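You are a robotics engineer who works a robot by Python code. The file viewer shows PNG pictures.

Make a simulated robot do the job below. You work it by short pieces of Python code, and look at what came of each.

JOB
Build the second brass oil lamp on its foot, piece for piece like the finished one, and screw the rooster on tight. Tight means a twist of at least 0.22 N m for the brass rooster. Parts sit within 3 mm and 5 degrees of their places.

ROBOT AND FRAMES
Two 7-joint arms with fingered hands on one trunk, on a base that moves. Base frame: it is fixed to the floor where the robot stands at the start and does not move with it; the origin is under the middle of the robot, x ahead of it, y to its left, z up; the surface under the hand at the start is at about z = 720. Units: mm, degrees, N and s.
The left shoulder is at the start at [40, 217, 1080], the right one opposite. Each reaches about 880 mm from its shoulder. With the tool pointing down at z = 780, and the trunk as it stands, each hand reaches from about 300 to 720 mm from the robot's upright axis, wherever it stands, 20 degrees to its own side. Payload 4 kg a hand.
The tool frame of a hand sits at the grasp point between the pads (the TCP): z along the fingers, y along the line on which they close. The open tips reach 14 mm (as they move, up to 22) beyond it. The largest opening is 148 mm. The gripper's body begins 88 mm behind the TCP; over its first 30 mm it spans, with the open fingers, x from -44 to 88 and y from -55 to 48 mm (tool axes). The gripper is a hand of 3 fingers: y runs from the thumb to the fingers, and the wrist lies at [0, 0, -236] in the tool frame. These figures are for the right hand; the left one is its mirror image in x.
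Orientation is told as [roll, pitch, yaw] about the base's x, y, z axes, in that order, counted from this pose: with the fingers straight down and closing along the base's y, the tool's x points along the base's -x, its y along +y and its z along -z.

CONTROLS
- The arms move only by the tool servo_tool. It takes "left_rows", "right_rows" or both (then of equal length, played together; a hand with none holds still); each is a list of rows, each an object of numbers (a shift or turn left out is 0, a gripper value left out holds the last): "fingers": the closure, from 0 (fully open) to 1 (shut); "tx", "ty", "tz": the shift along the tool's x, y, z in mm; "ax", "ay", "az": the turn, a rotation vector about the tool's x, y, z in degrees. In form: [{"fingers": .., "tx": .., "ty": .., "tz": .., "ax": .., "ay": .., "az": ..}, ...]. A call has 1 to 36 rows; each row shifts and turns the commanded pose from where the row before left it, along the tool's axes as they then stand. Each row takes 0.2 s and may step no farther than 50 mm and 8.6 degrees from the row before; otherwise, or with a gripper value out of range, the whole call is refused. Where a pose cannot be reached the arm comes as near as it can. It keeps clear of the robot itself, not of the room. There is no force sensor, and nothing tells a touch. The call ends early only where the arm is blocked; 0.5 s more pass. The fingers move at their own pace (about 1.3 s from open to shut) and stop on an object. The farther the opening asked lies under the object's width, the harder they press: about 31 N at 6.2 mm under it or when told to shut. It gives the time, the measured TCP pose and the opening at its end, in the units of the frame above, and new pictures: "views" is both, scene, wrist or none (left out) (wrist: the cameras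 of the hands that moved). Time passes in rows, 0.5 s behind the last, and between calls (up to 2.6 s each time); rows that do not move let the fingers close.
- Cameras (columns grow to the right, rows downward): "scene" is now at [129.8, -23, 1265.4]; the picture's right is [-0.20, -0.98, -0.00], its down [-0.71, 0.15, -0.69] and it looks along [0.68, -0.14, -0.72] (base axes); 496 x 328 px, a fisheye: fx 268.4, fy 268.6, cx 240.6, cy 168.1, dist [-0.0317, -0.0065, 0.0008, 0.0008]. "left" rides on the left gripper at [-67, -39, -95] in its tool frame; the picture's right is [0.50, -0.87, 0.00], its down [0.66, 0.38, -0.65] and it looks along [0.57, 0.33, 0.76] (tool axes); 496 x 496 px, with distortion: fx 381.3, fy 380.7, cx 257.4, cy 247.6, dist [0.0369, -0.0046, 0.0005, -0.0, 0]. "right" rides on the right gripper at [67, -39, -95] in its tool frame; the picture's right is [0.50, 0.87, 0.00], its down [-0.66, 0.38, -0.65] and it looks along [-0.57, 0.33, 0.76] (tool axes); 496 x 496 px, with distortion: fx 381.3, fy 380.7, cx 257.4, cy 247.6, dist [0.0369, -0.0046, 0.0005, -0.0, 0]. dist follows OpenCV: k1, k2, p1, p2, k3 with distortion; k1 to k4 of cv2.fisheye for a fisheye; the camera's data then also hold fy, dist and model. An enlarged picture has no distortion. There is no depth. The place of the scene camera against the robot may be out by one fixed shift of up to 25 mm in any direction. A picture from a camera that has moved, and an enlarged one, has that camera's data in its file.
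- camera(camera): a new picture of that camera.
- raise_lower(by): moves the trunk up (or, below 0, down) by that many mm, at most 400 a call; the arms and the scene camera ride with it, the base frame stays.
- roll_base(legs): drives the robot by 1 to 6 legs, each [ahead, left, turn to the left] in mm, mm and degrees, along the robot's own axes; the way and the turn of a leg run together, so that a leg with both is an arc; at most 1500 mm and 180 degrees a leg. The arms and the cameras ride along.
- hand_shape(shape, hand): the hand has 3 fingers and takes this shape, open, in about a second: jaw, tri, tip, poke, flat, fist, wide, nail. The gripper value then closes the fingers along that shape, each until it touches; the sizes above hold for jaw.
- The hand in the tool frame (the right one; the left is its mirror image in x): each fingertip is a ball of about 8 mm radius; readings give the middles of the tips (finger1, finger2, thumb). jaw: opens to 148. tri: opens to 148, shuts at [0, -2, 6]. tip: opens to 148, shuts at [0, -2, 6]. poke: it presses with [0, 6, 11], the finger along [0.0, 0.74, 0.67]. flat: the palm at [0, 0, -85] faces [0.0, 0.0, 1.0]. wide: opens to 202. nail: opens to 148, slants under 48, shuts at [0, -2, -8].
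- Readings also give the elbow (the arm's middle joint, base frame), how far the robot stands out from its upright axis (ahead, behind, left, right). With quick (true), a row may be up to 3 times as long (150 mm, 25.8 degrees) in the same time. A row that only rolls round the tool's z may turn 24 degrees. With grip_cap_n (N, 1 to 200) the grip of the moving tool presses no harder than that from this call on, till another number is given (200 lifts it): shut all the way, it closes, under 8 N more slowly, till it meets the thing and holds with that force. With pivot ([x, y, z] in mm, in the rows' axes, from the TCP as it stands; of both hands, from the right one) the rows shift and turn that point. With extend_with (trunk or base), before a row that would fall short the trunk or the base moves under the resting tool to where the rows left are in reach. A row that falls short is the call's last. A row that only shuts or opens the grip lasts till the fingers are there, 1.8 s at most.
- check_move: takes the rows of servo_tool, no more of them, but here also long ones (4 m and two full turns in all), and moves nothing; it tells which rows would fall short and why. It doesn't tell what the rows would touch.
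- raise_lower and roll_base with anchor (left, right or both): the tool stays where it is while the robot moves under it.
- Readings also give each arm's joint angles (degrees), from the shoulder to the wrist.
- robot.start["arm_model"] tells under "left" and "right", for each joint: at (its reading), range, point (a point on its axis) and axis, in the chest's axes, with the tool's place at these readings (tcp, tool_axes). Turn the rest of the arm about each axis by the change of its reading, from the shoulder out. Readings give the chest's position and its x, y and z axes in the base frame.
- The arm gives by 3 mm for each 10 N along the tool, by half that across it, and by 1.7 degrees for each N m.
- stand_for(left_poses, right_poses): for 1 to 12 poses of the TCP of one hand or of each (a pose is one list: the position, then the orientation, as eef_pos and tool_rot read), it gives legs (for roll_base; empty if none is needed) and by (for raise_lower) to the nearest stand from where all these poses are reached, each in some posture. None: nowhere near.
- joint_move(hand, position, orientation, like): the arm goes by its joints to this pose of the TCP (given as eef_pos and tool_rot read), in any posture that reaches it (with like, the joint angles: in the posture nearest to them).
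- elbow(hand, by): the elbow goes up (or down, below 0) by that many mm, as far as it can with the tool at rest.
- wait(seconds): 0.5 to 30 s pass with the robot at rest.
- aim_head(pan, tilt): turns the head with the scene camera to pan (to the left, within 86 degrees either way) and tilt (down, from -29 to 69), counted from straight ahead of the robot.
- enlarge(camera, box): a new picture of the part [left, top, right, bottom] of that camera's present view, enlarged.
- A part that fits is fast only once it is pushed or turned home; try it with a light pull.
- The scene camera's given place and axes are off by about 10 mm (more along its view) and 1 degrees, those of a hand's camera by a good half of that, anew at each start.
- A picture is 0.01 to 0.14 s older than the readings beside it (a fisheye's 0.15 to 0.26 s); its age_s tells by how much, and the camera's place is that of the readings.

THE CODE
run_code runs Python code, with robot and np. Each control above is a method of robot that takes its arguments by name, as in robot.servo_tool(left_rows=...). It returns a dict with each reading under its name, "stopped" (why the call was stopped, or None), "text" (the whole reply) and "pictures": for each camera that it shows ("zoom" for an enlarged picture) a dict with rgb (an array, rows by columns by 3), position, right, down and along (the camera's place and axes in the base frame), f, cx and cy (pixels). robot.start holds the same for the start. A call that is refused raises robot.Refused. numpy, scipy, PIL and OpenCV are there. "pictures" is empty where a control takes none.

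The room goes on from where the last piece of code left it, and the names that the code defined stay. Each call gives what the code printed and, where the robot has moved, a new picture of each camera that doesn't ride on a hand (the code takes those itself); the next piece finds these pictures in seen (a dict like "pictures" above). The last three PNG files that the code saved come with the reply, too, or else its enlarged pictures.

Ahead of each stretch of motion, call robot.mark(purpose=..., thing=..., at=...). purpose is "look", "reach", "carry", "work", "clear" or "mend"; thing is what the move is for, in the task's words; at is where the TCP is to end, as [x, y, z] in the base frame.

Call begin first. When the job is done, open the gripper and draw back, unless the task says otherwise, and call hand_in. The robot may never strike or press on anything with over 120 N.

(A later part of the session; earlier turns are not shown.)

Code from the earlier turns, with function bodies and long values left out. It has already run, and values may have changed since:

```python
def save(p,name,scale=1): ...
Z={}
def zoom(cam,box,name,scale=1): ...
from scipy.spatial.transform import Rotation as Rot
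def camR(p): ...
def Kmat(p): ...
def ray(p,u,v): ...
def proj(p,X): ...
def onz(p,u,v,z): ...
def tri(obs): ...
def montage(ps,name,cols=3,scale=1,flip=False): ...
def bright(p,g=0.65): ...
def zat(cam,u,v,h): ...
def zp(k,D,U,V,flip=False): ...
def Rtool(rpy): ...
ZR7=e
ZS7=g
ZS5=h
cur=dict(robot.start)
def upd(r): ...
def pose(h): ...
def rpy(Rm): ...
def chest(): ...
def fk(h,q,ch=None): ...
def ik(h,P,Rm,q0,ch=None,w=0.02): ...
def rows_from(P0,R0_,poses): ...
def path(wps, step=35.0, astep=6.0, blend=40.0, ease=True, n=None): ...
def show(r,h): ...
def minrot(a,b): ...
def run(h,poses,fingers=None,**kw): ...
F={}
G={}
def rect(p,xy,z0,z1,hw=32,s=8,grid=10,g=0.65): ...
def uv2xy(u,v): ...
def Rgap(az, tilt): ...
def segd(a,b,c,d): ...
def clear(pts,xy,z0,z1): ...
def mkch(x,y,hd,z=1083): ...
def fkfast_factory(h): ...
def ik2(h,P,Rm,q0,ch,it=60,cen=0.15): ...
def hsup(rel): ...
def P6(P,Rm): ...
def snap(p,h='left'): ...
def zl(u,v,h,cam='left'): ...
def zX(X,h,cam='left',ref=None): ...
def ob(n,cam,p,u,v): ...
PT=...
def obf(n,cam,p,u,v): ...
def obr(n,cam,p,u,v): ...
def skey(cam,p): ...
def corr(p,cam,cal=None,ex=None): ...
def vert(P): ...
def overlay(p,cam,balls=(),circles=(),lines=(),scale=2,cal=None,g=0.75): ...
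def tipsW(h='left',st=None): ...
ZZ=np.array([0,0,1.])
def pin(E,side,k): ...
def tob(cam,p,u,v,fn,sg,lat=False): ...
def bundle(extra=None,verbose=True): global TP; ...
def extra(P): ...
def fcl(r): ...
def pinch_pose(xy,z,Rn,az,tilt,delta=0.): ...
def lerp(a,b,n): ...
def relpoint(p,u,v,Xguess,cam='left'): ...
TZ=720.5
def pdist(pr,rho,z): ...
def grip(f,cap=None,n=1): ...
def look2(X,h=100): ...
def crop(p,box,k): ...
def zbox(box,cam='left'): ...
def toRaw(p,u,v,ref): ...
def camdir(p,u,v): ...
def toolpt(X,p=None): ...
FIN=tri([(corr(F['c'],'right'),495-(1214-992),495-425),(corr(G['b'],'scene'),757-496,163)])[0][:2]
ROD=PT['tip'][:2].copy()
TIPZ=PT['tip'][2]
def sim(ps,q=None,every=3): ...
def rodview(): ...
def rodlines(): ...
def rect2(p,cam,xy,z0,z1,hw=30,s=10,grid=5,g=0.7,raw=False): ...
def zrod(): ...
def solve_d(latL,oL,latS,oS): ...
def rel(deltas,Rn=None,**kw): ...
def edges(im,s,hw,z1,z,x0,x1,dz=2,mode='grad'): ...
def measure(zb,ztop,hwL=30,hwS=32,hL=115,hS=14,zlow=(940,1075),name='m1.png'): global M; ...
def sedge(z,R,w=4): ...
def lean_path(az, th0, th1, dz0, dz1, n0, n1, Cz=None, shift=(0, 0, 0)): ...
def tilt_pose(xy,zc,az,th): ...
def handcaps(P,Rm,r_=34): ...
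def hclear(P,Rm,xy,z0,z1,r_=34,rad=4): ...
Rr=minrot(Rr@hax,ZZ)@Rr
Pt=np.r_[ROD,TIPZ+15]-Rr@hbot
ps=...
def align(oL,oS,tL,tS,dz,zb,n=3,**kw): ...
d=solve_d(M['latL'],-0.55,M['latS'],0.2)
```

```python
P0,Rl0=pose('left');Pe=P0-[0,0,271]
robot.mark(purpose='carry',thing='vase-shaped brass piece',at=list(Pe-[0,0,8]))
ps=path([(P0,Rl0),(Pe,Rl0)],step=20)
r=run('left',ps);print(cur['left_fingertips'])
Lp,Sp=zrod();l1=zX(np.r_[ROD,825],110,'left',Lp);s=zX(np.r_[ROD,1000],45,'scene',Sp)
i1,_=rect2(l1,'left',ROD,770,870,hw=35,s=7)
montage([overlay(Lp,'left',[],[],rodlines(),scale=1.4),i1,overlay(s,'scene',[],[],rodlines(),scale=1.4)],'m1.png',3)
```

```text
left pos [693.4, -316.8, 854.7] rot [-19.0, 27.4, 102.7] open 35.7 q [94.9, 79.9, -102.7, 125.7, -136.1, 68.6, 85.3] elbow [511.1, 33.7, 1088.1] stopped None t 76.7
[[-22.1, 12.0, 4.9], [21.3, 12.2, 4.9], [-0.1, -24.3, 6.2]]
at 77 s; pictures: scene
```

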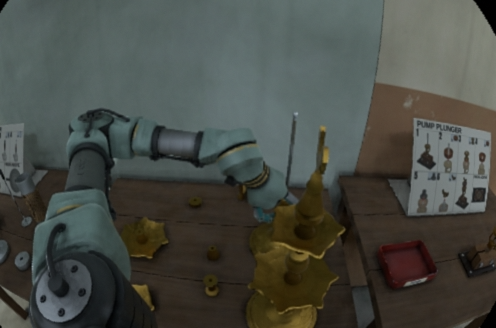

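View /workdir/runs/start0/m1.png

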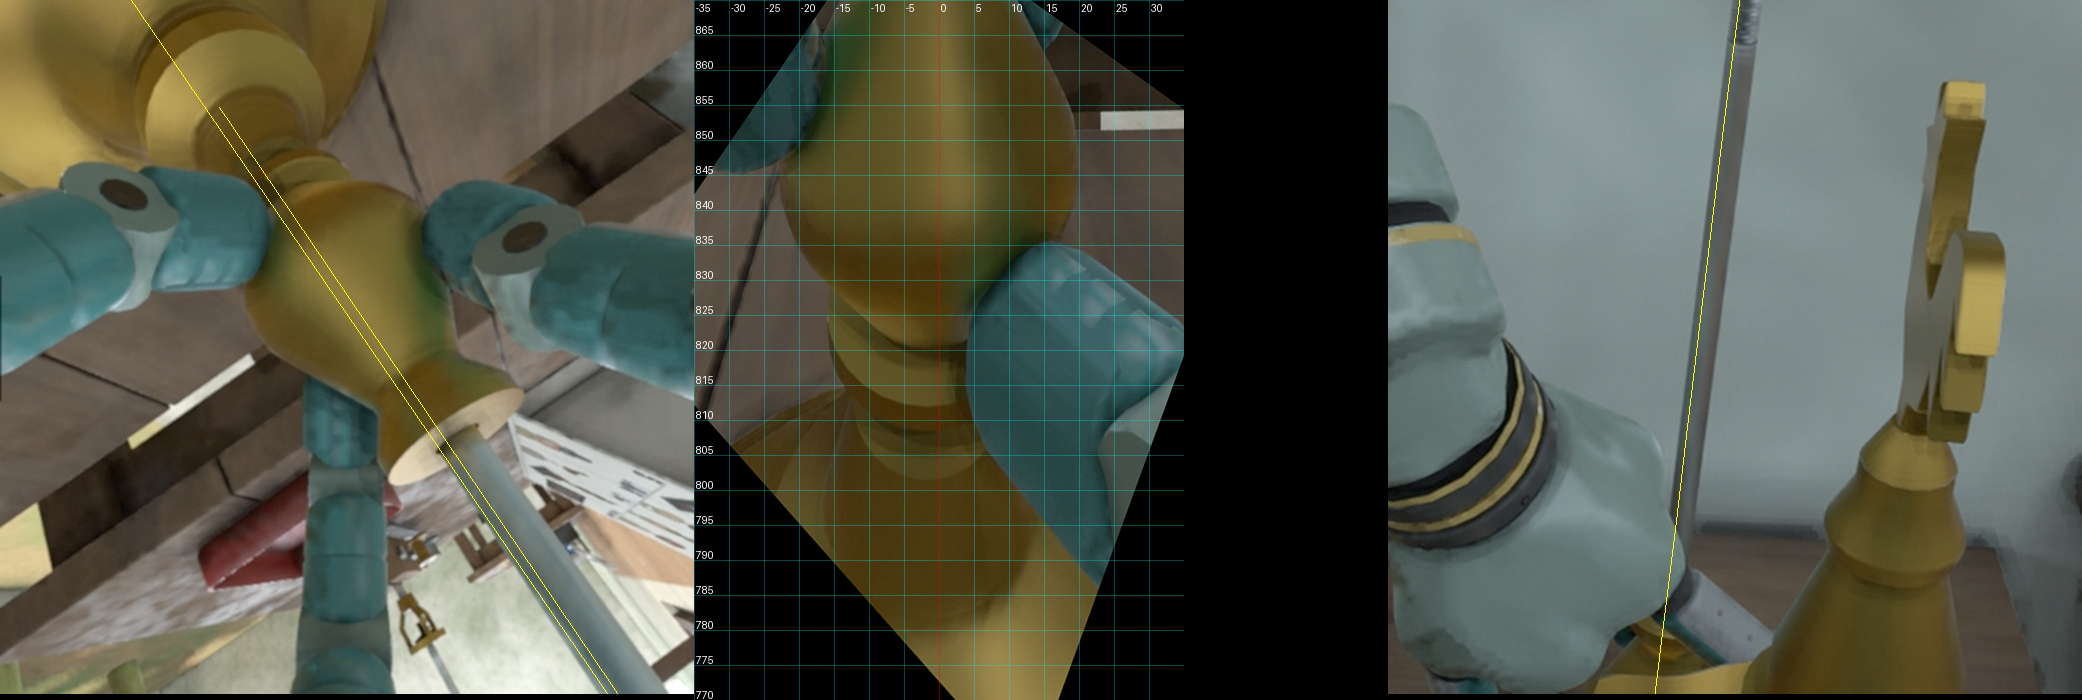

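```python
r=rel([[0,0,-4],[0,0,-7.5],[0,0,-10]]);print(cur['left_fingertips'])
Lp,Sp=zrod();l1=zX(np.r_[ROD,820],110,'left',Lp);i1,_=rect2(l1,'left',ROD,770,870,hw=35,s=7)
robot.mark(purpose='clear',thing='vase-shaped brass piece',at=list(pose('left')[0]+[-50,45,15]))
r=grip(fcl(35),200)
Lp2,Sp=zrod();l2=zX(np.r_[ROD,820],110,'left',Lp2);i2,_=rect2(l2,'left',ROD,770,870,hw=35,s=7)
montage([i1,i2,bright(Lp2)],'m1.png',3)
```

```text
left pos [695.2, -315.5, 844.7] rot [-19.0, 27.4, 102.7] open 35.8 q [93.3, 79.5, -103.1, 125.4, -137.4, 67.0, 86.8] elbow [513.1, 29.5, 1088.7] stopped None t 77.5
[[-22.1, 12.0, 4.9], [21.3, 12.2, 4.9], [-0.1, -24.3, 6.2]]
left pos [694.2, -317.9, 844.3] rot [-18.9, 27.4, 102.6] open 54.3 q [93.2, 79.4, -103.1, 125.3, -137.6, 66.9, 86.9] elbow [512.9, 30.5, 1081.7] stopped None t 78.7
[[-30.0, 16.9, 6.5], [30.0, 16.6, 5.1], [0.5, -35.2, 5.3]] [34.4 34.3 35.2]
at 79 s; pictures: scene, m1.png
```

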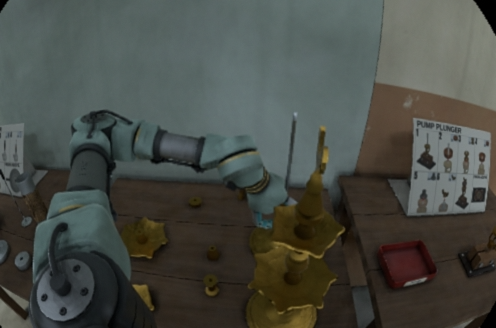

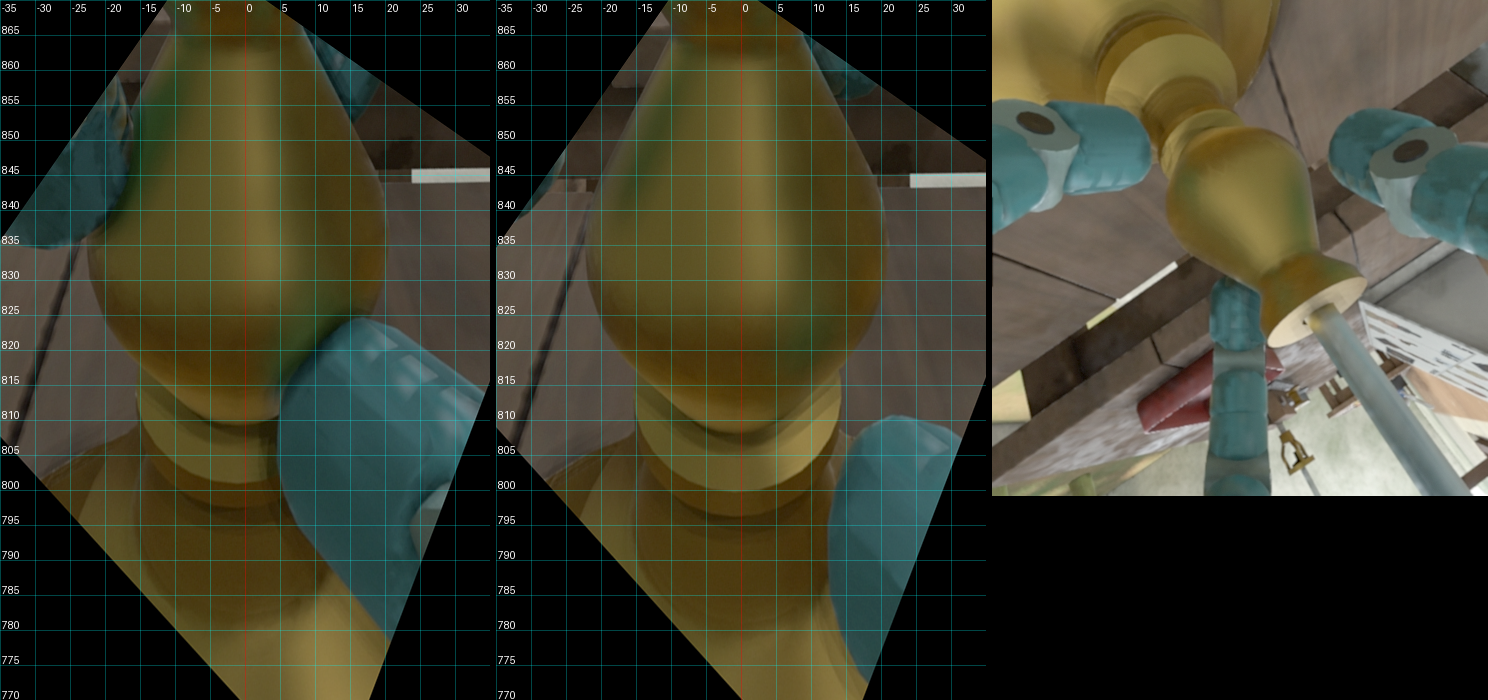

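```python
def spouts(p,cam,pts,c,z,n):
    q=corr(p,cam);X=np.array([onz(q,u,v,z) for u,v in pts]);d=X[:,:2]-c[:2];az=np.degrees(np.arctan2(d[:,1],d[:,0]))
    ph=np.degrees(np.angle(np.exp(1j*np.radians(az)*n).mean()))/n
    print('R',np.linalg.norm(d,axis=1),'az',az,'phase %.1f'%ph);return ph
for pa,pb in [((60,1008),(67,355)),((232,833),(197,205)),((473,801),(432,153)),((652,922),(613,225)),((618,1128),(620,382)),((366,1266),(412,520)),((104,1200),(146,503))]:
    X,e=tri([(corr(ZS7,'scene'),pa[0]/1.4,(pa[1]-694)/1.4),(corr(ZR7,'right'),495-pb[0]/1.4,495-pb[1]/1.4)]);print(X,e,end=';')
print()
p7=spouts(ZS7,'scene',[(u/1.4,(v-694)/1.4) for u,v in [(60,1008),(232,833),(473,801),(652,922),(618,1128),(366,1266),(104,1200)]],PT['dish7'],TZ+21,7)
f7=spouts(Z['fin1'],'scene',[(u/2,v/2) for u,v in [(251,636),(290,574),(322,722),(463,752),(549,702)]],FIN,879+21,7)
p5=spouts(ZS5,'scene',[((u-694)/1.4,(v-694)/1.4) for u,v in [(1067,793),(805,955),(870,1248),(1215,1248),(1311,955)]],PT['dish5'],TZ+19,5)
f5=spouts(Z['fin1'],'scene',[(u/2,v/2) for u,v in [(360,433),(437,392),(581,428),(602,502),(447,506)]],FIN,1010+19,5)
print((f7-p7)%(360/7),(f5-p5)%72)
im=rect(corr(F['c'],'right'),FIN,960,1040,hw=40,s=8,grid=5);im2=rect(corr(F['b'],'right'),FIN,870,950,hw=40,s=8,grid=5)
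montage([im,im2],'m1.png',2)
```

```text
[537.3 112.4 764.1] [25.7, 25.7];[558.5  65.4 808.7] [16.1, 16.1];[582.7  10.  808.6] [1.7, 1.7];[585.7 -31.7 777.2] [20.6, 20.6];[588.4 -13.7 699.9] [28.9, 28.9];[583.4  71.6 624.4] [8.7, 8.7];[544.5 124.4 682.2] [20.3, 20.3];
R [81.6 80.2 79.3 82.2 85.2 85.5 84.2] az [  79.5   25.7  -25.9  -80.3 -130.7  179.2  128.3] phase 25.1
R [84.6 74.2 93.9 91.8 84. ] az [  79.6   28.9  127.1  171.  -142.7] phase 22.3
R [57.3 58.7 60.  60.4 58.2] az [ -11.    62.4  132.9 -155.3  -85.1] phase -11.2
R [62.8 38.1 44.4 67.5 78.4] az [  82.2    7.1 -100.9 -169.5  135.3] phase -8.7
48.64304633204577 2.5283843087121305
at 79 s; pictures: m1.png
```

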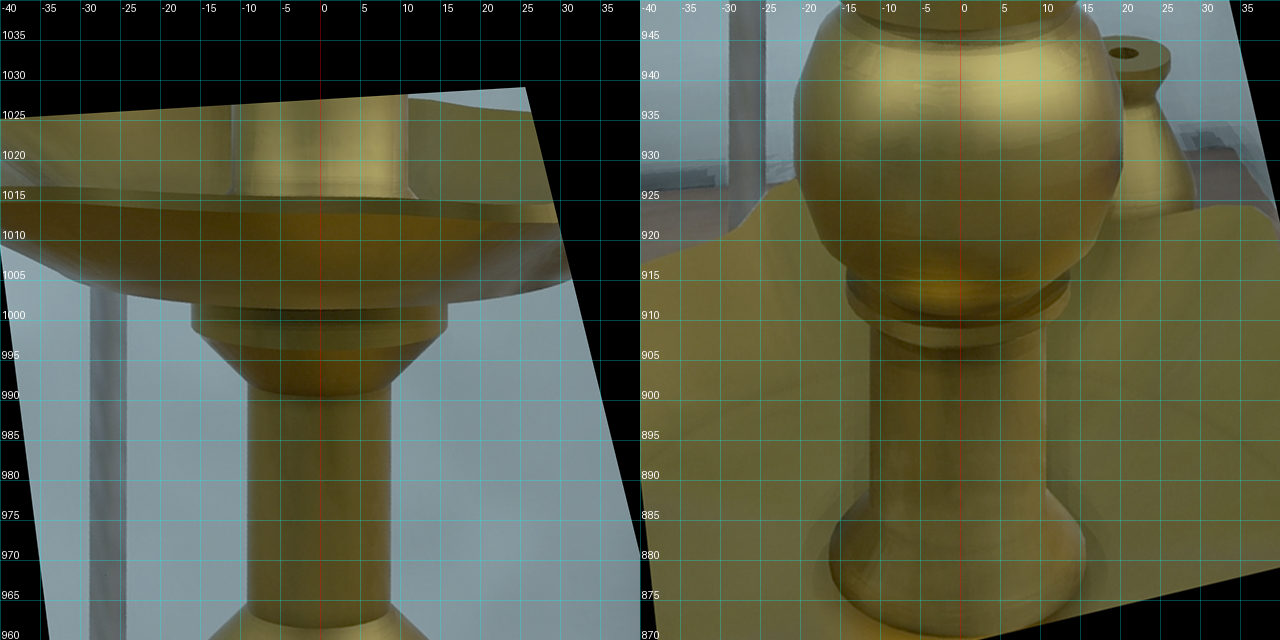

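```python
Sp=dict(robot.camera(camera='scene')['pictures']['scene'],state=dict(cur))
fs=zX(np.r_[FIN,1130],42,'scene',Sp);fs2=zX(np.r_[FIN,1010],45,'scene',Sp)
a=rect(corr(G['foot'],'scene'),ROD,690,830,hw=100,s=3.2,grid=10);b=rect(corr(Z['z4'],'scene'),FIN,690,830,hw=100,s=3.2,grid=10)
c=rect(corr(F['a'],'right'),FIN,750,850,hw=45,s=4.5,grid=10)
d=rect(corr(fs,'scene'),FIN,1060,1190,hw=60,s=3.5,grid=10);e=rect(corr(G['d'],'scene'),FIN,1060,1190,hw=60,s=3.5,grid=10);f_=rect(corr(F['d'],'right'),FIN,990,1090,hw=45,s=4.5,grid=10)
montage([a,b,c,d,e,f_],'m1.png',3)
```

```text
at 79 s; pictures: m1.png
```

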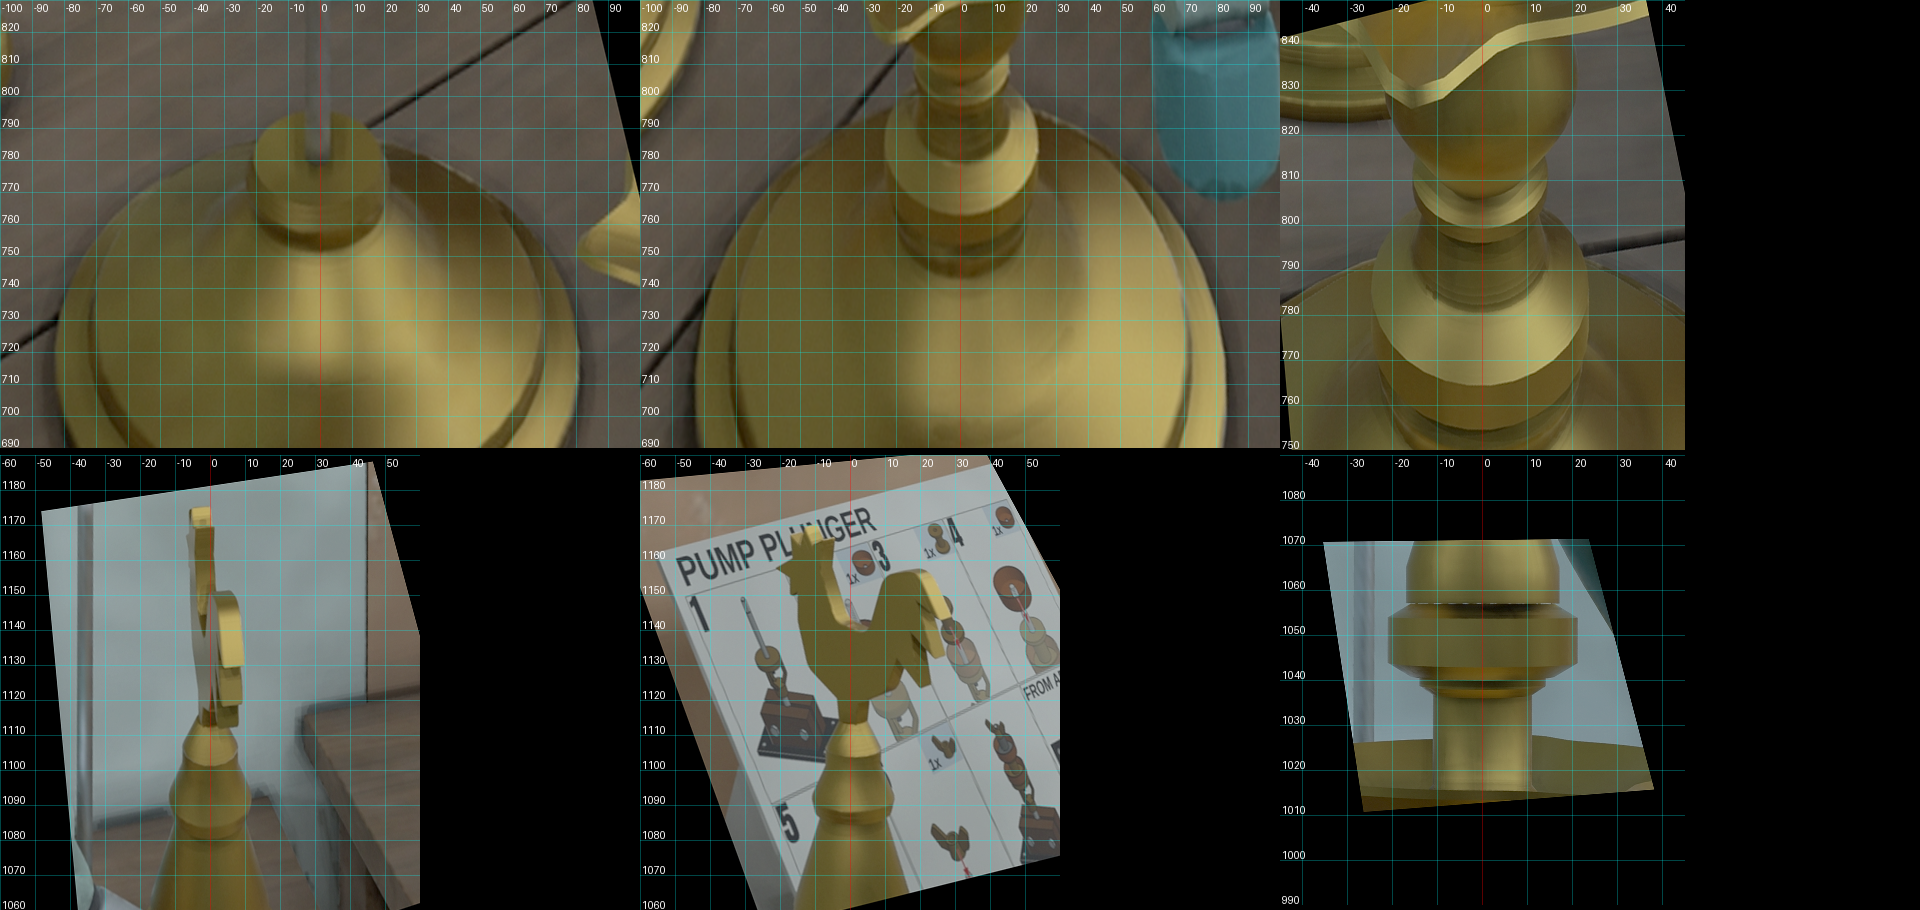

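```python
P0,Rl0=pose('left');AZP=13;Rg=Rgap(AZP,0);Ph=np.r_[PT['dish7'][:2],PT['dish7'][2]+32]
ps=path([(P0,Rl0),(P0+[-44,40,12],Rl0),(np.array([600,-110,865.]),Rgap(-14,16)),(Ph+[0,-6,28],Rg),(Ph,Rg)],step=34,blend=25)
print(len(ps),[round(hclear(P,Rm,ROD,780,TIPZ)) for P,Rm in ps[:5]]);q=sim(ps,every=3)
t=robot.check_move(left_rows=rows_from(P0,Rl0,ps))['text'];print(t)
if 'every row' in t:
    robot.mark(purpose='reach',thing='big seven-spout dish',at=list(Ph-[0,0,36]))
    r=run('left',ps,fingers=[None]*6+[fcl(27)]*(len(ps)-6))
    Lp,Sp=zrod();a=zX(PT['dish7']-[0,0,12],110,'left',Lp);s=zX(PT['dish7'],22,'scene',Sp)
    def dishc(T,H=40): return [(T,14,ZZ,'lime'),(T,4.5,ZZ,'lime'),(T-[0,0,H-7],16,ZZ,'cyan')]
    tb=[(c,8,'red') for c in tipsW()]
    montage([overlay(Lp,'left',tb,dishc(PT['dish7']),scale=1.2),overlay(a,'left',[],dishc(PT['dish7']),scale=1.2),overlay(s,'scene',tb,dishc(PT['dish7']),scale=1.2)],'m1.png',3)
```

```text
16 [8, 18, 38, 56, 75]
0 [ 686. -310.  847.] [  93.   81. -102.  127. -137.   68.   86.] e0 elb [ 508.   37. 1084.] rod 138 fin 175
3 [ 640. -244.  858.] [  94.   93.  -99.  136. -136.   76.   83.] e0 elb [ 451.   86. 1081.] rod 205 fin 193
6 [ 614. -158.  863.] [  93.  102.  -93.  135. -131.   90.   80.] e0 elb [ 398.  117. 1081.] rod 248 fin 246
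9 [594. -72. 855.] [  89.  110.  -89.  129. -127.   96.   76.] e0 elb [ 350.  136. 1087.] rod 294 fin 294
12 [581.  12. 831.] [  84.  115.  -91.  116. -122.   97.   73.] e0 elb [ 322.  143. 1098.] rod 352 fin 294
15 [576.  50. 794.] [  82.  115.  -97.  108. -118.   90.   73.] e0 elb [ 322.  143. 1099.] rod 385 fin 294
every row is in reach
left fingertips at the last pose, as now bent (base frame): [[540.0, 43.0, 788.0], [598.0, 26.0, 789.0], [584.0, 84.0, 788.0]]
left pos [572.1, 51.9, 795.7] rot [0.0, 0.5, 163.5] open 38.3 q [95.6, 117.0, -103.3, 109.5, -125.7, 99.3, 69.1] elbow [308.3, 144.0, 1066.4] stopped None t 83.0
at 83 s; pictures: scene, m1.png
```

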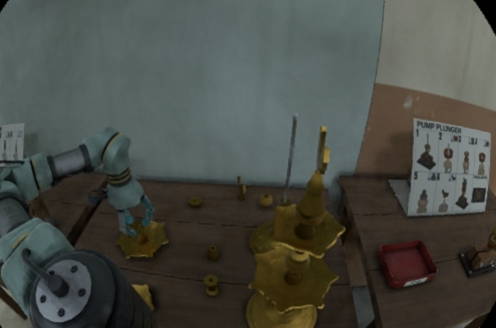

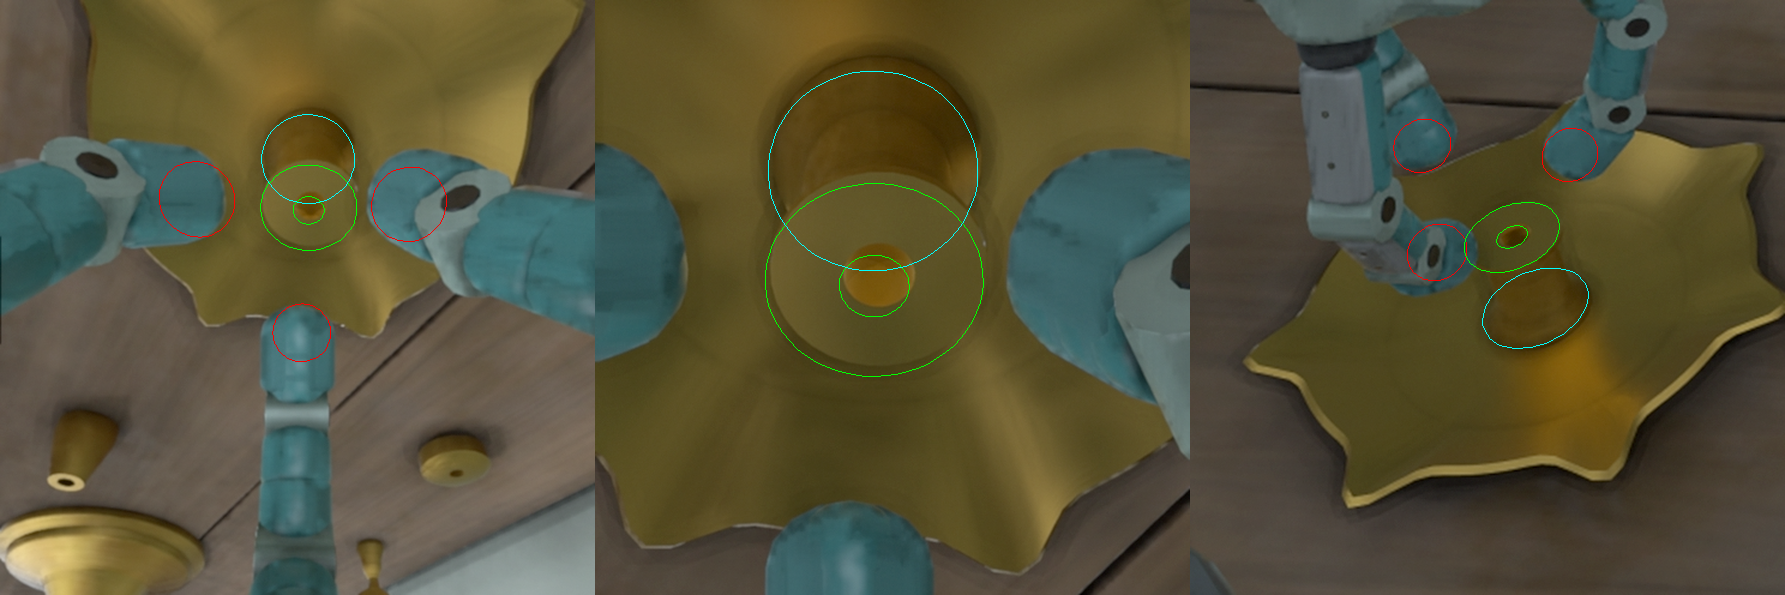

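```python
obr('dish7','left',a,(879-595)/1.2-.1,275/1.2-.1);obr('dish7','scene',s,(1511-1190)/1.2,235/1.2)
zc=zX(PT['cone'],41,'left',Lp);zd=zX(PT['disc'],41,'left',Lp)
def darkspot(p,cam,X,rad=4.5):
    q=corr(p,cam);u,v=proj(q,X);rp=rad*p['f']/np.linalg.norm(X-q['position']);return u,v,rp
montage([overlay(zc,'left',[],[(PT['cone'],4.5,ZZ,'lime')],scale=1),overlay(zd,'left',[],[(PT['disc'],4.5,ZZ,'lime')],scale=1)],'m1.png',2)
HT={'bell':31.5,'ball':38.5,'spool':50.5,'disc':17}
bundle(extra,False);print({k:PT[k].round(1).tolist() for k in PT})
d7=relpoint(a,(879-595)/1.2,275/1.2,PT['dish7']);print(d7)
```

```text
Traceback (most recent call last):
  File "code61", line 8, in <module>
    bundle(extra,False);print({k:PT[k].round(1).tolist() for k in PT})
                                 ^^^^^^^^^^^
AttributeError: 'list' object has no attribute 'round'. Did you mean: 'count'?
at 83 s; pictures: m1.png
```

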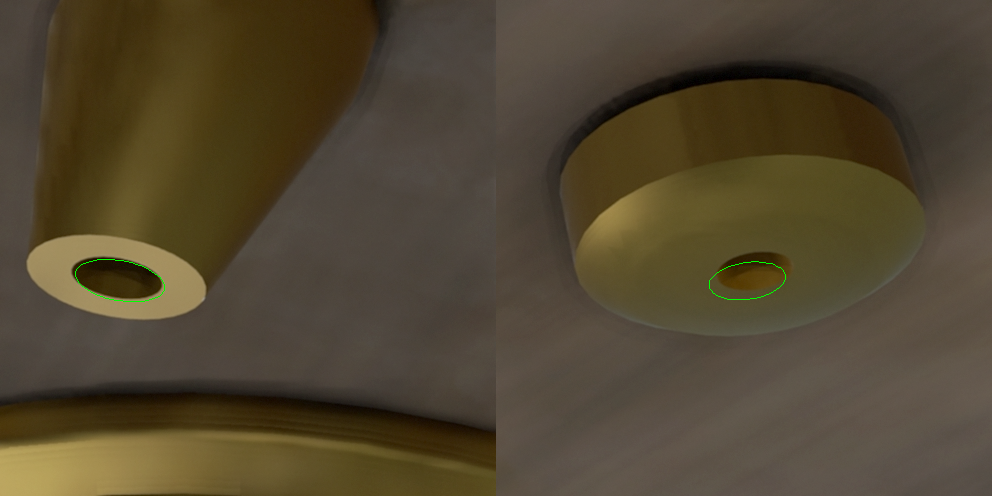

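```python
ob('cone','left',zc,116.5,278);ob('disc','left',zd,754,271)
bundle(extra,False);print({k:np.round(PT[k],1).tolist() for k in PT})
d7=relpoint(a,(879-595)/1.2,275/1.2,PT['dish7']);print(d7)
P0,Rl0=pose('left');Pg=d7+[0,0,-10.5+6]
ps=[(P0+(Pg-P0)*np.array([min(1,2*a_),min(1,2*a_),a_]),Rg) for a_ in (0.2,0.5,0.8,0.95,1)]
r=run('left',ps);print(Pg)
Lp,Sp=zrod();s=zX(d7,16,'scene',Sp);tb=[(c,8,'red') for c in tipsW()]
montage([overlay(Lp,'left',tb,dishc(d7),scale=1.5),overlay(s,'scene',tb,dishc(d7),scale=1.5)],'m1.png',2)
```

```text
{'bell': [711.5, -138.7, 751.7], 'vase': [896.9, -400.5, 787.5], 'dish7': [576.0, 51.3, 761.3], 'ball': [843.8, -243.1, 757.8], 'spool': [498.8, -198.3, 772.2], 'dish5': [384.6, -36.4, 757.2], 'disc': [777.2, -27.9, 737.9], 'cone': [600.9, -161.1, 755.7], 'tip': [695.2, -317.0, 1103.8], 'rooster': [851, -156, 752], 'rodbase': [695.2, -317.0, 781.9], 'rneck': [848.9, -158.8, 747.2], 'bell2': [717.1, -139.9, 751.9], 'rodbell': [698.7, -312.9, 814.3]}
[575.9  51.4 761.2]
left pos [577.6, 50.1, 755.3] rot [-0.1, -0.4, 163.0] open 38.3 q [96.9, 114.5, -110.6, 106.6, -124.6, 92.6, 71.6] elbow [325.8, 144.7, 1053.1] stopped None t 84.3
[575.9  51.4 756.7]
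at 84 s; pictures: scene, m1.png
```

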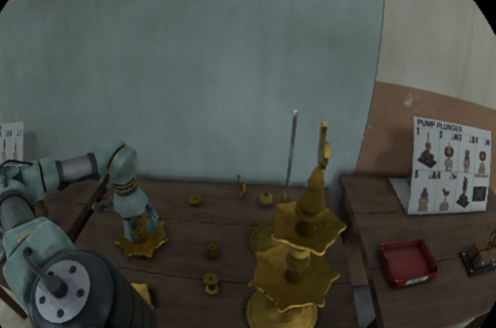

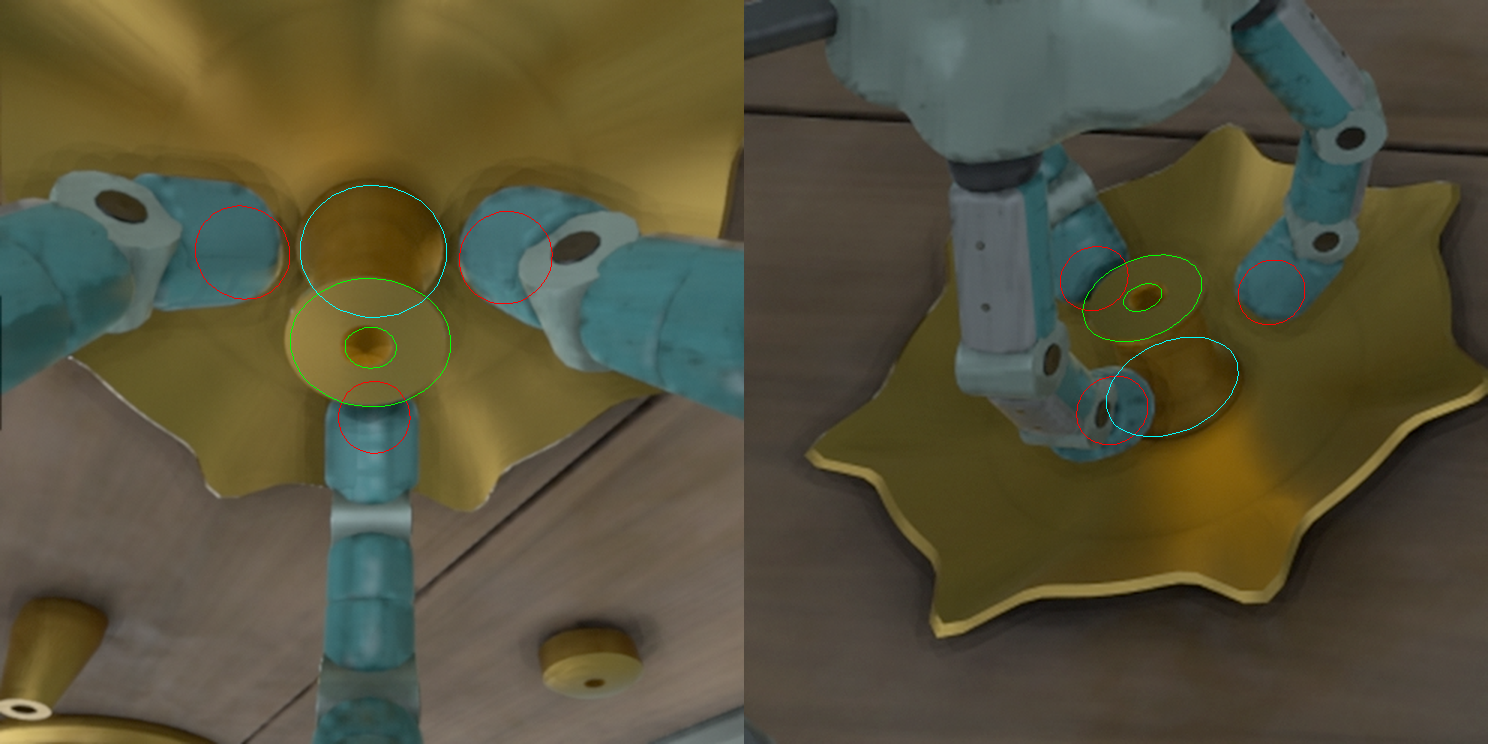

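```python
P0,Rl0=pose('left');Pn=P0+[-1.2,1.0,0.6]
r=run('left',[(Pn,Rl0)]*10,fingers=[None]+[1.0]*9,grip_cap_n=200);print(cur['left_fingertips'])
Lg,Sp=zrod();Pg_,Rg_=pose('left')
robot.mark(purpose='carry',thing='big seven-spout dish',at=[695,-316,1160])
r=rel([[0,0,2],[0,0,6],[0,0,12],[0,0,19],[0,0,24]]);print(cur['left_fingertips'])
Lp,Sp=zrod();s=zX(d7+[0,0,24],22,'scene',Sp)
montage([bright(Lg),bright(Lp),bright(s)],'m1.png',3)
```

```text
left pos [577.7, 51.3, 754.7] rot [-0.1, -0.4, 163.0] open 17.1 q [96.8, 114.9, -110.4, 106.8, -124.6, 92.6, 71.4] elbow [320.6, 141.9, 1053.2] stopped None t 86.9
[[-13.7, 7.9, 5.2], [14.4, 7.8, 5.5], [0.5, -15.0, 5.0]]
left pos [576.9, 51.3, 779.1] rot [-0.1, -0.4, 163.0] open 16.9 q [96.2, 115.6, -105.7, 107.9, -125.7, 98.0, 69.1] elbow [317.0, 141.6, 1059.9] stopped None t 89.1
[[-12.7, 8.4, 4.9], [14.4, 7.8, 5.5], [0.2, -14.7, 4.9]]
at 89 s; pictures: scene, m1.png
```

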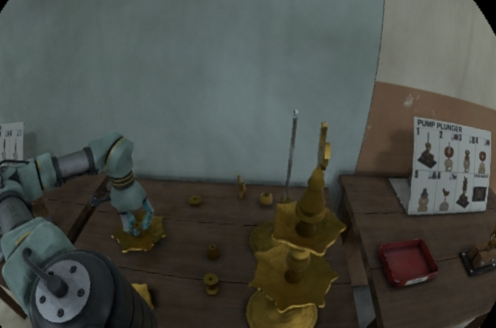

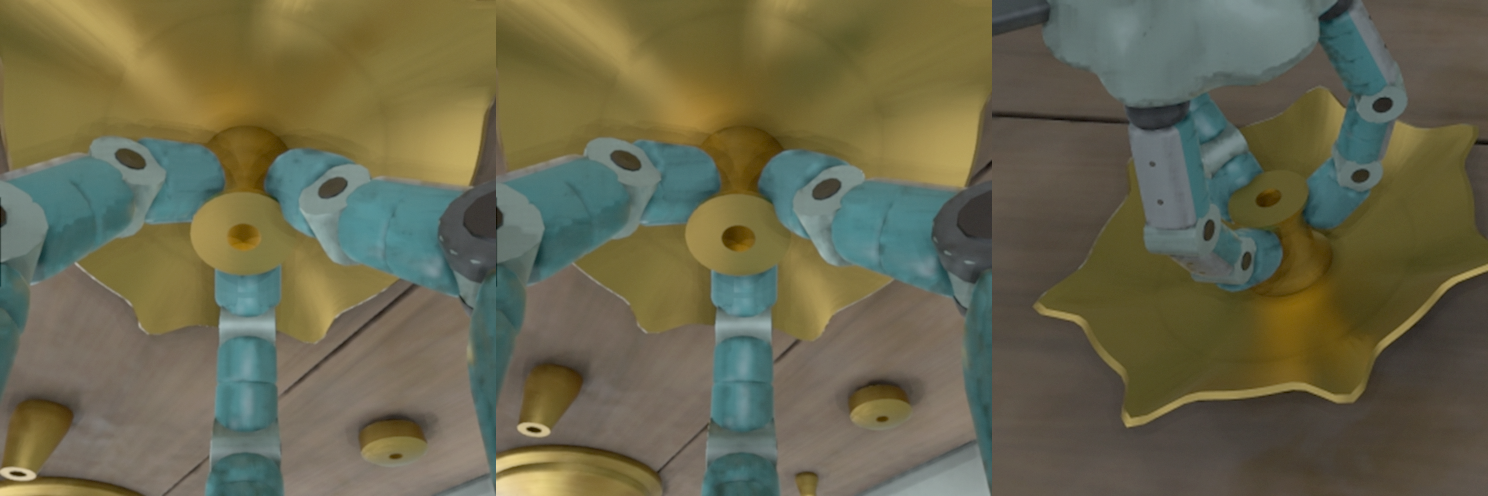

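```python
Pr0,Rr0=pose('right');cpos=np.array([67,-39,-95.]);calong=np.array([-0.57,0.33,0.76]);calong/=np.linalg.norm(calong);cright=np.array([0.5,0.866,0]);cdown=np.cross(calong,cright)
T=np.r_[ROD,1100.];best=[]
for C in ([380,-760,1110],[330,-740,1110],[420,-740,1110],[300,-780,1110]):
  C=np.array(C,float);dW=(T-C)/np.linalg.norm(T-C)
  for (ax_,ay_) in [(0,0),(-16,2),(16,2),(-15,12),(15,12),(0,5)]:
    dT=calong+np.tan(np.radians(ax_))*cright+np.tan(np.radians(ay_))*cdown;dT/=np.linalg.norm(dT)
    Rn=minrot(Rr0@dT,dW)@Rr0;Pn=C-Rn@cpos;ang=np.degrees(Rot.from_matrix(Rn@Rr0.T).magnitude())
    q,e,pts,mg=ik2('right',Pn,Rn,np.array(cur['right_joint angles']),chest(),it=40,cen=0.05)
    print(C,ax_,ay_,'ang %.0f'%ang,Pn.round(0),rpy(Rn).round(0),q.round(0),'e %.0f mg %.0f'%(e,mg),'elb',pts[3].round(0))
```

```text
[ 380. -760. 1110.] 0 0 ang 70 [ 450. -659. 1104.] [ 45. -27.   5.] [ 92.  36. -60.  93. -83.  99.  77.] e 0 mg 51 elb [ 162. -905. 1108.]
[ 380. -760. 1110.] -16 2 ang 85 [ 420. -644. 1109.] [ 43. -31.  21.] [ 93.  35. -62.  91. -77. 105.  59.] e 0 mg 53 elb [ 166. -903. 1115.]
[ 380. -760. 1110.] 16 2 ang 54 [ 471. -681. 1089.] [ 39. -22.  -7.] [ 93.  36. -60.  95. -94.  98.  92.] e 0 mg 49 elb [ 162. -905. 1114.]
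[ 380. -760. 1110.] -15 12 ang 82 [ 418. -646. 1084.] [ 30. -27.  29.] [ 97.  34. -66.  95. -86. 108.  58.] e 0 mg 49 elb [ 170. -898. 1136.]
[ 380. -760. 1110.] 15 12 ang 53 [ 465. -680. 1073.] [ 28. -21.   1.] [ 97.  34. -65.  96. -99. 103.  87.] e 0 mg 48 elb [ 170. -898. 1134.]
[ 380. -760. 1110.] 0 5 ang 69 [ 447. -659. 1094.] [ 38. -26.   9.] [ 94.  35. -62.  94. -87. 101.  75.] e 0 mg 50 elb [ 166. -903. 1119.]
[ 330. -740. 1110.] 0 0 ang 65 [ 409. -646. 1104.] [ 43. -28.   0.] [ 90.  42. -56. 108. -84.  91.  92.] e 0 mg 36 elb [ 124. -921. 1101.]
[ 330. -740. 1110.] -16 2 ang 80 [ 380. -628. 1107.] [ 41. -33.  17.] [ 91.  41. -57. 107. -77.  96.  74.] e 0 mg 37 elb [ 130. -919. 1106.]
[ 330. -740. 1110.] 16 2 ang 49 [ 429. -670. 1090.] [ 38. -23. -12.] [ 92.  42. -57. 109. -96.  94. 106.] e 0 mg 35 elb [ 126. -920. 1109.]
[ 330. -740. 1110.] -15 12 ang 77 [ 379. -631. 1083.] [ 28. -28.  24.] [ 96.  39. -61. 109. -86. 102.  73.] e 0 mg 35 elb [ 141. -913. 1127.]
[ 330. -740. 1110.] 15 12 ang 48 [ 423. -669. 1074.] [ 27. -22.  -4.] [  96.   39.  -61.  110. -101.  101.  101.] e 0 mg 34 elb [ 140. -913. 1128.]
[ 330. -740. 1110.] 0 5 ang 64 [ 407. -646. 1094.] [ 37. -27.   4.] [ 92.  41. -58. 108. -88.  95.  90.] e 0 mg 36 elb [ 131. -918. 1111.]
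[ 420. -740. 1110.] 0 0 ang 72 [ 485. -636. 1104.] [ 45. -26.   7.] [ 93.  29. -61.  85. -85. 100.  74.] e 0 mg 52 elb [ 202. -883. 1113.]
[ 420. -740. 1110.] -16 2 ang 87 [ 455. -622. 1109.] [ 44. -31.  23.] [ 94.  28. -64.  84. -79. 107.  55.] e 0 mg 51 elb [ 206. -880. 1122.]
[ 420. -740. 1110.] 16 2 ang 56 [ 508. -657. 1089.] [ 39. -21.  -5.] [ 94.  29. -62.  87. -95.  99.  89.] e 0 mg 52 elb [ 201. -883. 1120.]
[ 420. -740. 1110.] -15 12 ang 84 [ 453. -625. 1084.] [ 30. -27.  31.] [ 98.  27. -68.  88. -87. 109.  54.] e 0 mg 50 elb [ 207. -875. 1143.]
[ 420. -740. 1110.] 15 12 ang 55 [ 502. -656. 1073.] [ 28. -21.   3.] [  98.   27.  -67.   89. -100.  103.   84.] e 0 mg 50 elb [ 207. -875. 1140.]
[ 420. -740. 1110.] 0 5 ang 71 [ 483. -636. 1094.] [ 39. -25.  11.] [ 95.  28. -64.  86. -88. 102.  72.] e 0 mg 51 elb [ 205. -880. 1125.]
[ 300. -780. 1110.] 0 0 ang 66 [ 378. -686. 1105.] [ 43. -28.   0.] [ 91.  49. -57. 107. -80.  94.  84.] e 0 mg 37 elb [  80. -933. 1103.]
[ 300. -780. 1110.] -16 2 ang 81 [ 350. -668. 1108.] [ 41. -33.  17.] [ 92.  48. -58. 106. -74. 100.  66.] e 0 mg 38 elb [  86. -932. 1108.]
[ 300. -780. 1110.] 16 2 ang 50 [ 399. -710. 1090.] [ 38. -23. -12.] [ 92.  49. -57. 109. -91.  96.  99.] e 0 mg 35 elb [  82. -932. 1108.]
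[ 300. -780. 1110.] -15 12 ang 77 [ 349. -671. 1083.] [ 28. -28.  25.] [ 96.  47. -62. 109. -84. 105.  66.] e 0 mg 35 elb [  96. -928. 1126.]
[ 300. -780. 1110.] 15 12 ang 48 [ 393. -708. 1074.] [ 27. -22.  -4.] [ 96.  47. -61. 110. -97. 103.  94.] e 0 mg 34 elb [  96. -928. 1125.]
[ 300. -780. 1110.] 0 5 ang 64 [ 376. -685. 1094.] [ 37. -27.   5.] [ 93.  48. -58. 108. -84.  98.  82.] e 0 mg 36 elb [  87. -931. 1112.]
at 89 s; pictures: none, as the robot has not moved
```

```python
C=np.array([380,-760,1110.]);dW=(T-C)/np.linalg.norm(T-C);dT=calong+np.tan(np.radians(14))*cright+np.tan(np.radians(8))*cdown;dT/=np.linalg.norm(dT)
Rn=minrot(Rr0@dT,dW)@Rr0;Pn=C-Rn@cpos
psr=path([(Pr0,Rr0),(Pn,Rn)],step=42,astep=7)
t=robot.check_move(right_rows=rows_from(Pr0,Rr0,psr))['text'];print(t)
assert 'every row' in t
robot.mark(purpose='look',thing="tip of the second lamp's rod",at=list(Pn))
r=run('right',psr)
Rp=snap(robot.camera(camera='right')['pictures']['right'],'right');rt=zX(np.r_[ROD,1095],41,'right',Rp)
Sp=dict(robot.camera(camera='scene')['pictures']['scene'],state=dict(cur));st_=zX(np.r_[ROD,1095],14,'scene',Sp)
rl=zX(np.r_[ROD,830],60,'right',Rp)
montage([overlay(Rp,'right',[],[],rodlines(),scale=1),overlay(rt,'right',[],[],rodlines(),scale=1),overlay(st_,'scene',[],[],rodlines(),scale=1),overlay(rl,'right',[],[],rodlines(),scale=1)],'m1.png',2)
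```

```text
every row is in reach
right fingertips at the last pose, as now bent (base frame): [[394.0, -636.0, 1068.0], [525.0, -639.0, 1122.0], [482.0, -742.0, 1034.0]]
right pos [464.5, -674.1, 1079.5] rot [32.6, -22.0, -1.2] open 148.0 q [92.1, 33.5, -57.9, 97.2, -101.0, 105.0, 88.9] elbow [172.0, -905.2, 1105.7] stopped None t 92.5
at 93 s; pictures: scene, m1.png
```

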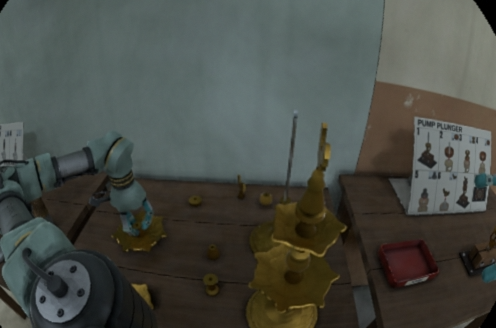

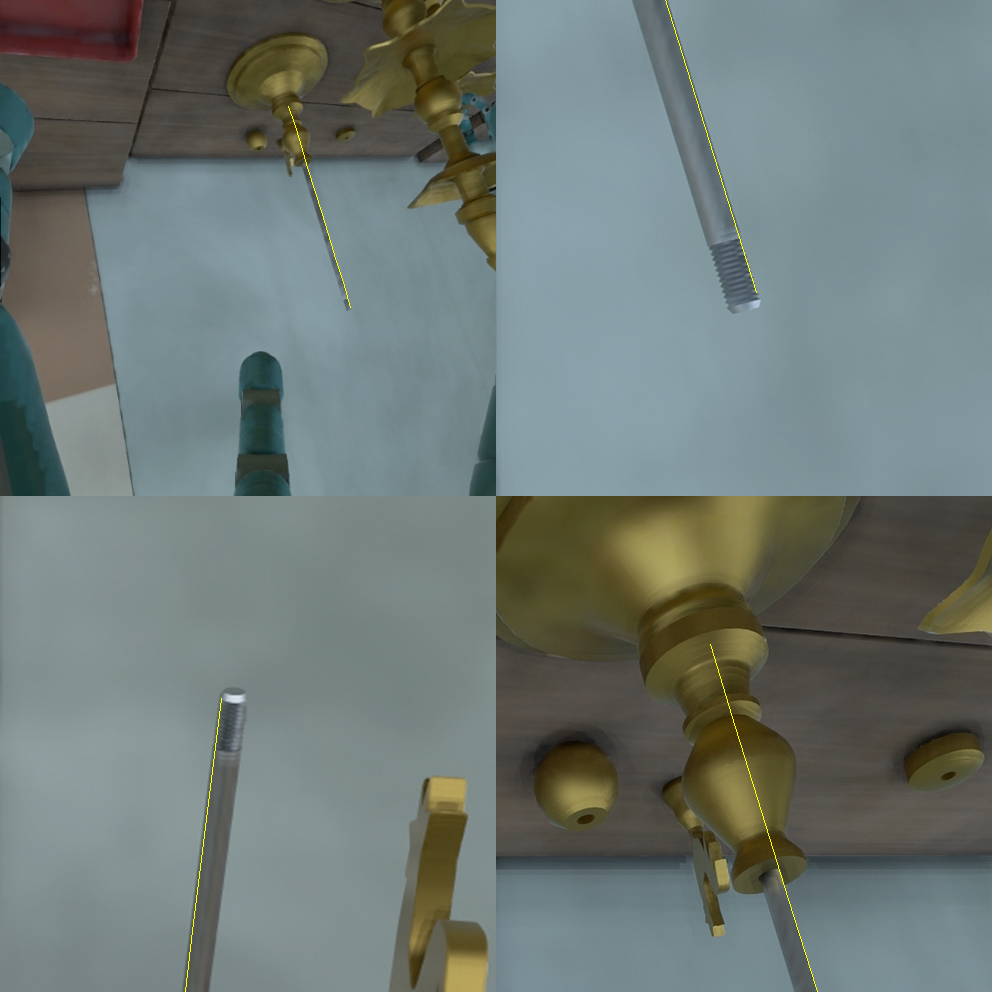

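```python
X,e=tri([(corr(rt,'right'),744-496,310),(corr(st_,'scene'),234,691-496)]);print(X,e)
ROD=np.array([695.5,-318.5])
hb=Rg_.T@(d7-Pg_);print(hb)
AZ=-40;Rr=Rgap(AZ,0);Pt=np.r_[ROD,TIPZ+22+41]-Rr@hb;print(Pt)
P0,Rl0=pose('left')
ps=path([(P0,Rl0),(np.array([615,-40,960.]),Rgap(-5,0)),(np.array([668,-175,1178.]),Rgap(-32,0)),(Pt+[0,0,14],Rr),(Pt,Rr)],step=30,blend=35)
print([(round(float(np.linalg.norm(P[:2]-ROD))),round(float(P[2]-hb[2]-41-TIPZ))) for P,Rm in ps]);q=sim(ps,every=3)
t=robot.check_move(left_rows=rows_from(P0,Rl0,ps))['text'];print(t)
```

```text
[ 696.9 -319.3 1104.8] [0.6, 0.6]
[-1.8  0.4 -6.5]
[ 696.4 -320.  1158.8]
[(384, -349), (374, -332), (361, -307), (347, -282), (333, -257), (320, -232), (306, -207), (292, -182), (277, -158), (261, -134), (246, -110), (230, -86), (214, -63), (199, -39), (183, -15), (167, 9), (150, 28), (127, 38), (100, 40), (71, 39), (43, 38), (16, 35), (1, 31), (2, 22)]
0 [579.  47. 788.] [  94.  115. -103.  109. -125.   99.   69.] e0 elb [ 322.  145. 1064.] rod 382 fin 294
3 [593.  13. 855.] [  87.  111.  -86.  112. -124.  110.   63.] e0 elb [ 345.  140. 1089.] rod 346 fin 294
6 [609. -25. 930.] [  77.  105.  -65.  111. -127.  126.   53.] e0 elb [ 381.  126. 1109.] rod 312 fin 294
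9 [ 625.  -67. 1003.] [  55.   96.  -28.  106. -143.  153.   33.] e0 elb [ 435.   97. 1116.] rod 295 fin 294
12 [ 643. -111. 1074.] [  -4.  105.   31.   98. -131.  149.   29.] e0 elb [ 459.   62. 1190.] rod 298 fin 293
15 [ 660. -155. 1145.] [ -11.  121.   33.   85. -115.  141.   22.] e0 elb [ 462.   10. 1273.] rod 325 fin 276
18 [ 677. -220. 1176.] [ -20.  132.   36.   76. -104.  136.   19.] e0 elb [ 476.  -53. 1314.] rod 323 fin 242
21 [ 693. -302. 1171.] [-30. 140.  42.  70. -97. 130.  22.] e0 elb [ 500. -118. 1324.] rod 295 fin 216
23 [ 696. -320. 1159.] [-33. 141.  44.  70. -96. 127.  25.] e0 elb [ 507. -129. 1320.] rod 281 fin 214
every row is in reach
left fingertips at the last pose, as now bent (base frame): [[682.0, -310.0, 1156.0], [691.0, -335.0, 1156.0], [707.0, -315.0, 1156.0]]
at 93 s; pictures: scene
```

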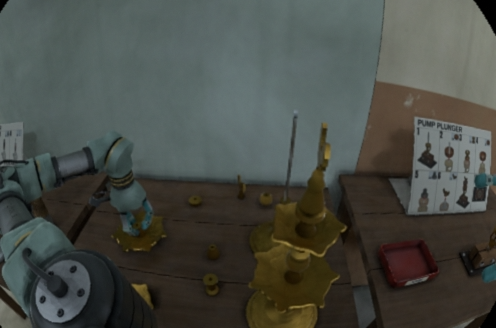

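```python
ROD=np.array([696.2,-318.9]);Pt=np.r_[ROD,TIPZ+23+41]-Rr@hb
ps=path([(P0,Rl0),(np.array([680,-75,850.]),Rgap(-12,0)),(np.array([730,-170,990.]),Rgap(-28,0)),(np.array([722,-195,1180.]),Rgap(-36,0)),(Pt+[0,0,14],Rr),(Pt,Rr)],step=33,blend=40)
print([(round(float(np.linalg.norm(P[:2]-ROD))),round(float(P[2]-hb[2]-41-6.5*2-TIPZ))) for P,Rm in ps]);q=sim(ps,every=2)
t=robot.check_move(left_rows=rows_from(P0,Rl0,ps))['text'];print(t)
```

```text
[(379, -366), (360, -357), (333, -344), (306, -331), (280, -318), (255, -303), (234, -283), (216, -259), (199, -233), (182, -207), (166, -181), (154, -152), (147, -122), (143, -89), (139, -57), (134, -25), (128, 5), (111, 23), (84, 28), (51, 27), (21, 23), (1, 20), (2, 10)]
0 [584.  43. 783.] [  95.  114. -104.  108. -125.   98.   69.] e0 elb [ 328.  144. 1063.] rod 378 fin 294
2 [616.   4. 806.] [  92.  107.  -98.  108. -124.  101.   66.] e0 elb [ 370.  131. 1074.] rod 332 fin 294
4 [653. -42. 832.] [  89.   99.  -92.  105. -124.  106.   60.] e0 elb [ 419.  109. 1080.] rod 279 fin 294
6 [685. -85. 867.] [  90.   91.  -86.  101. -128.  115.   51.] e0 elb [ 461.   82. 1083.] rod 234 fin 294
8 [ 704. -121.  917.] [  95.   84.  -82.   97. -134.  129.   40.] e0 elb [ 494.   53. 1090.] rod 205 fin 289
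10 [ 722. -155.  969.] [ 105.   76.  -85.   91. -141.  140.   28.] e0 elb [ 524.   19. 1112.] rod 195 fin 280
12 [ 728. -175. 1028.] [ 119.   70.  -95.   84. -143.  149.   18.] e0 elb [ 536.   -6. 1152.] rod 219 fin 273
14 [ 726. -184. 1093.] [ 134.   64. -108.   77. -142.  154.    8.] e0 elb [ 532.  -25. 1204.] rod 262 fin 268
16 [ 723. -194. 1155.] [ 144.   55. -121.   67. -136.  156.   -1.] e0 elb [ 520.  -54. 1260.] rod 302 fin 261
18 [ 714. -237. 1178.] [ 145.   49. -122.   64. -130.  154.    2.] e0 elb [ 519.  -84. 1284.] rod 302 fin 249
20 [ 701. -299. 1173.] [ 140.   45. -116.   67. -125.  150.   12.] e0 elb [ 531. -116. 1285.] rod 280 fin 225
22 [ 697. -320. 1160.] [ 137.   44. -113.   70. -121.  146.   18.] e0 elb [ 537. -123. 1280.] rod 266 fin 215
every row is in reach
left fingertips at the last pose, as now bent (base frame): [[683.0, -310.0, 1157.0], [692.0, -336.0, 1157.0], [708.0, -315.0, 1157.0]]
at 93 s; pictures: scene
```

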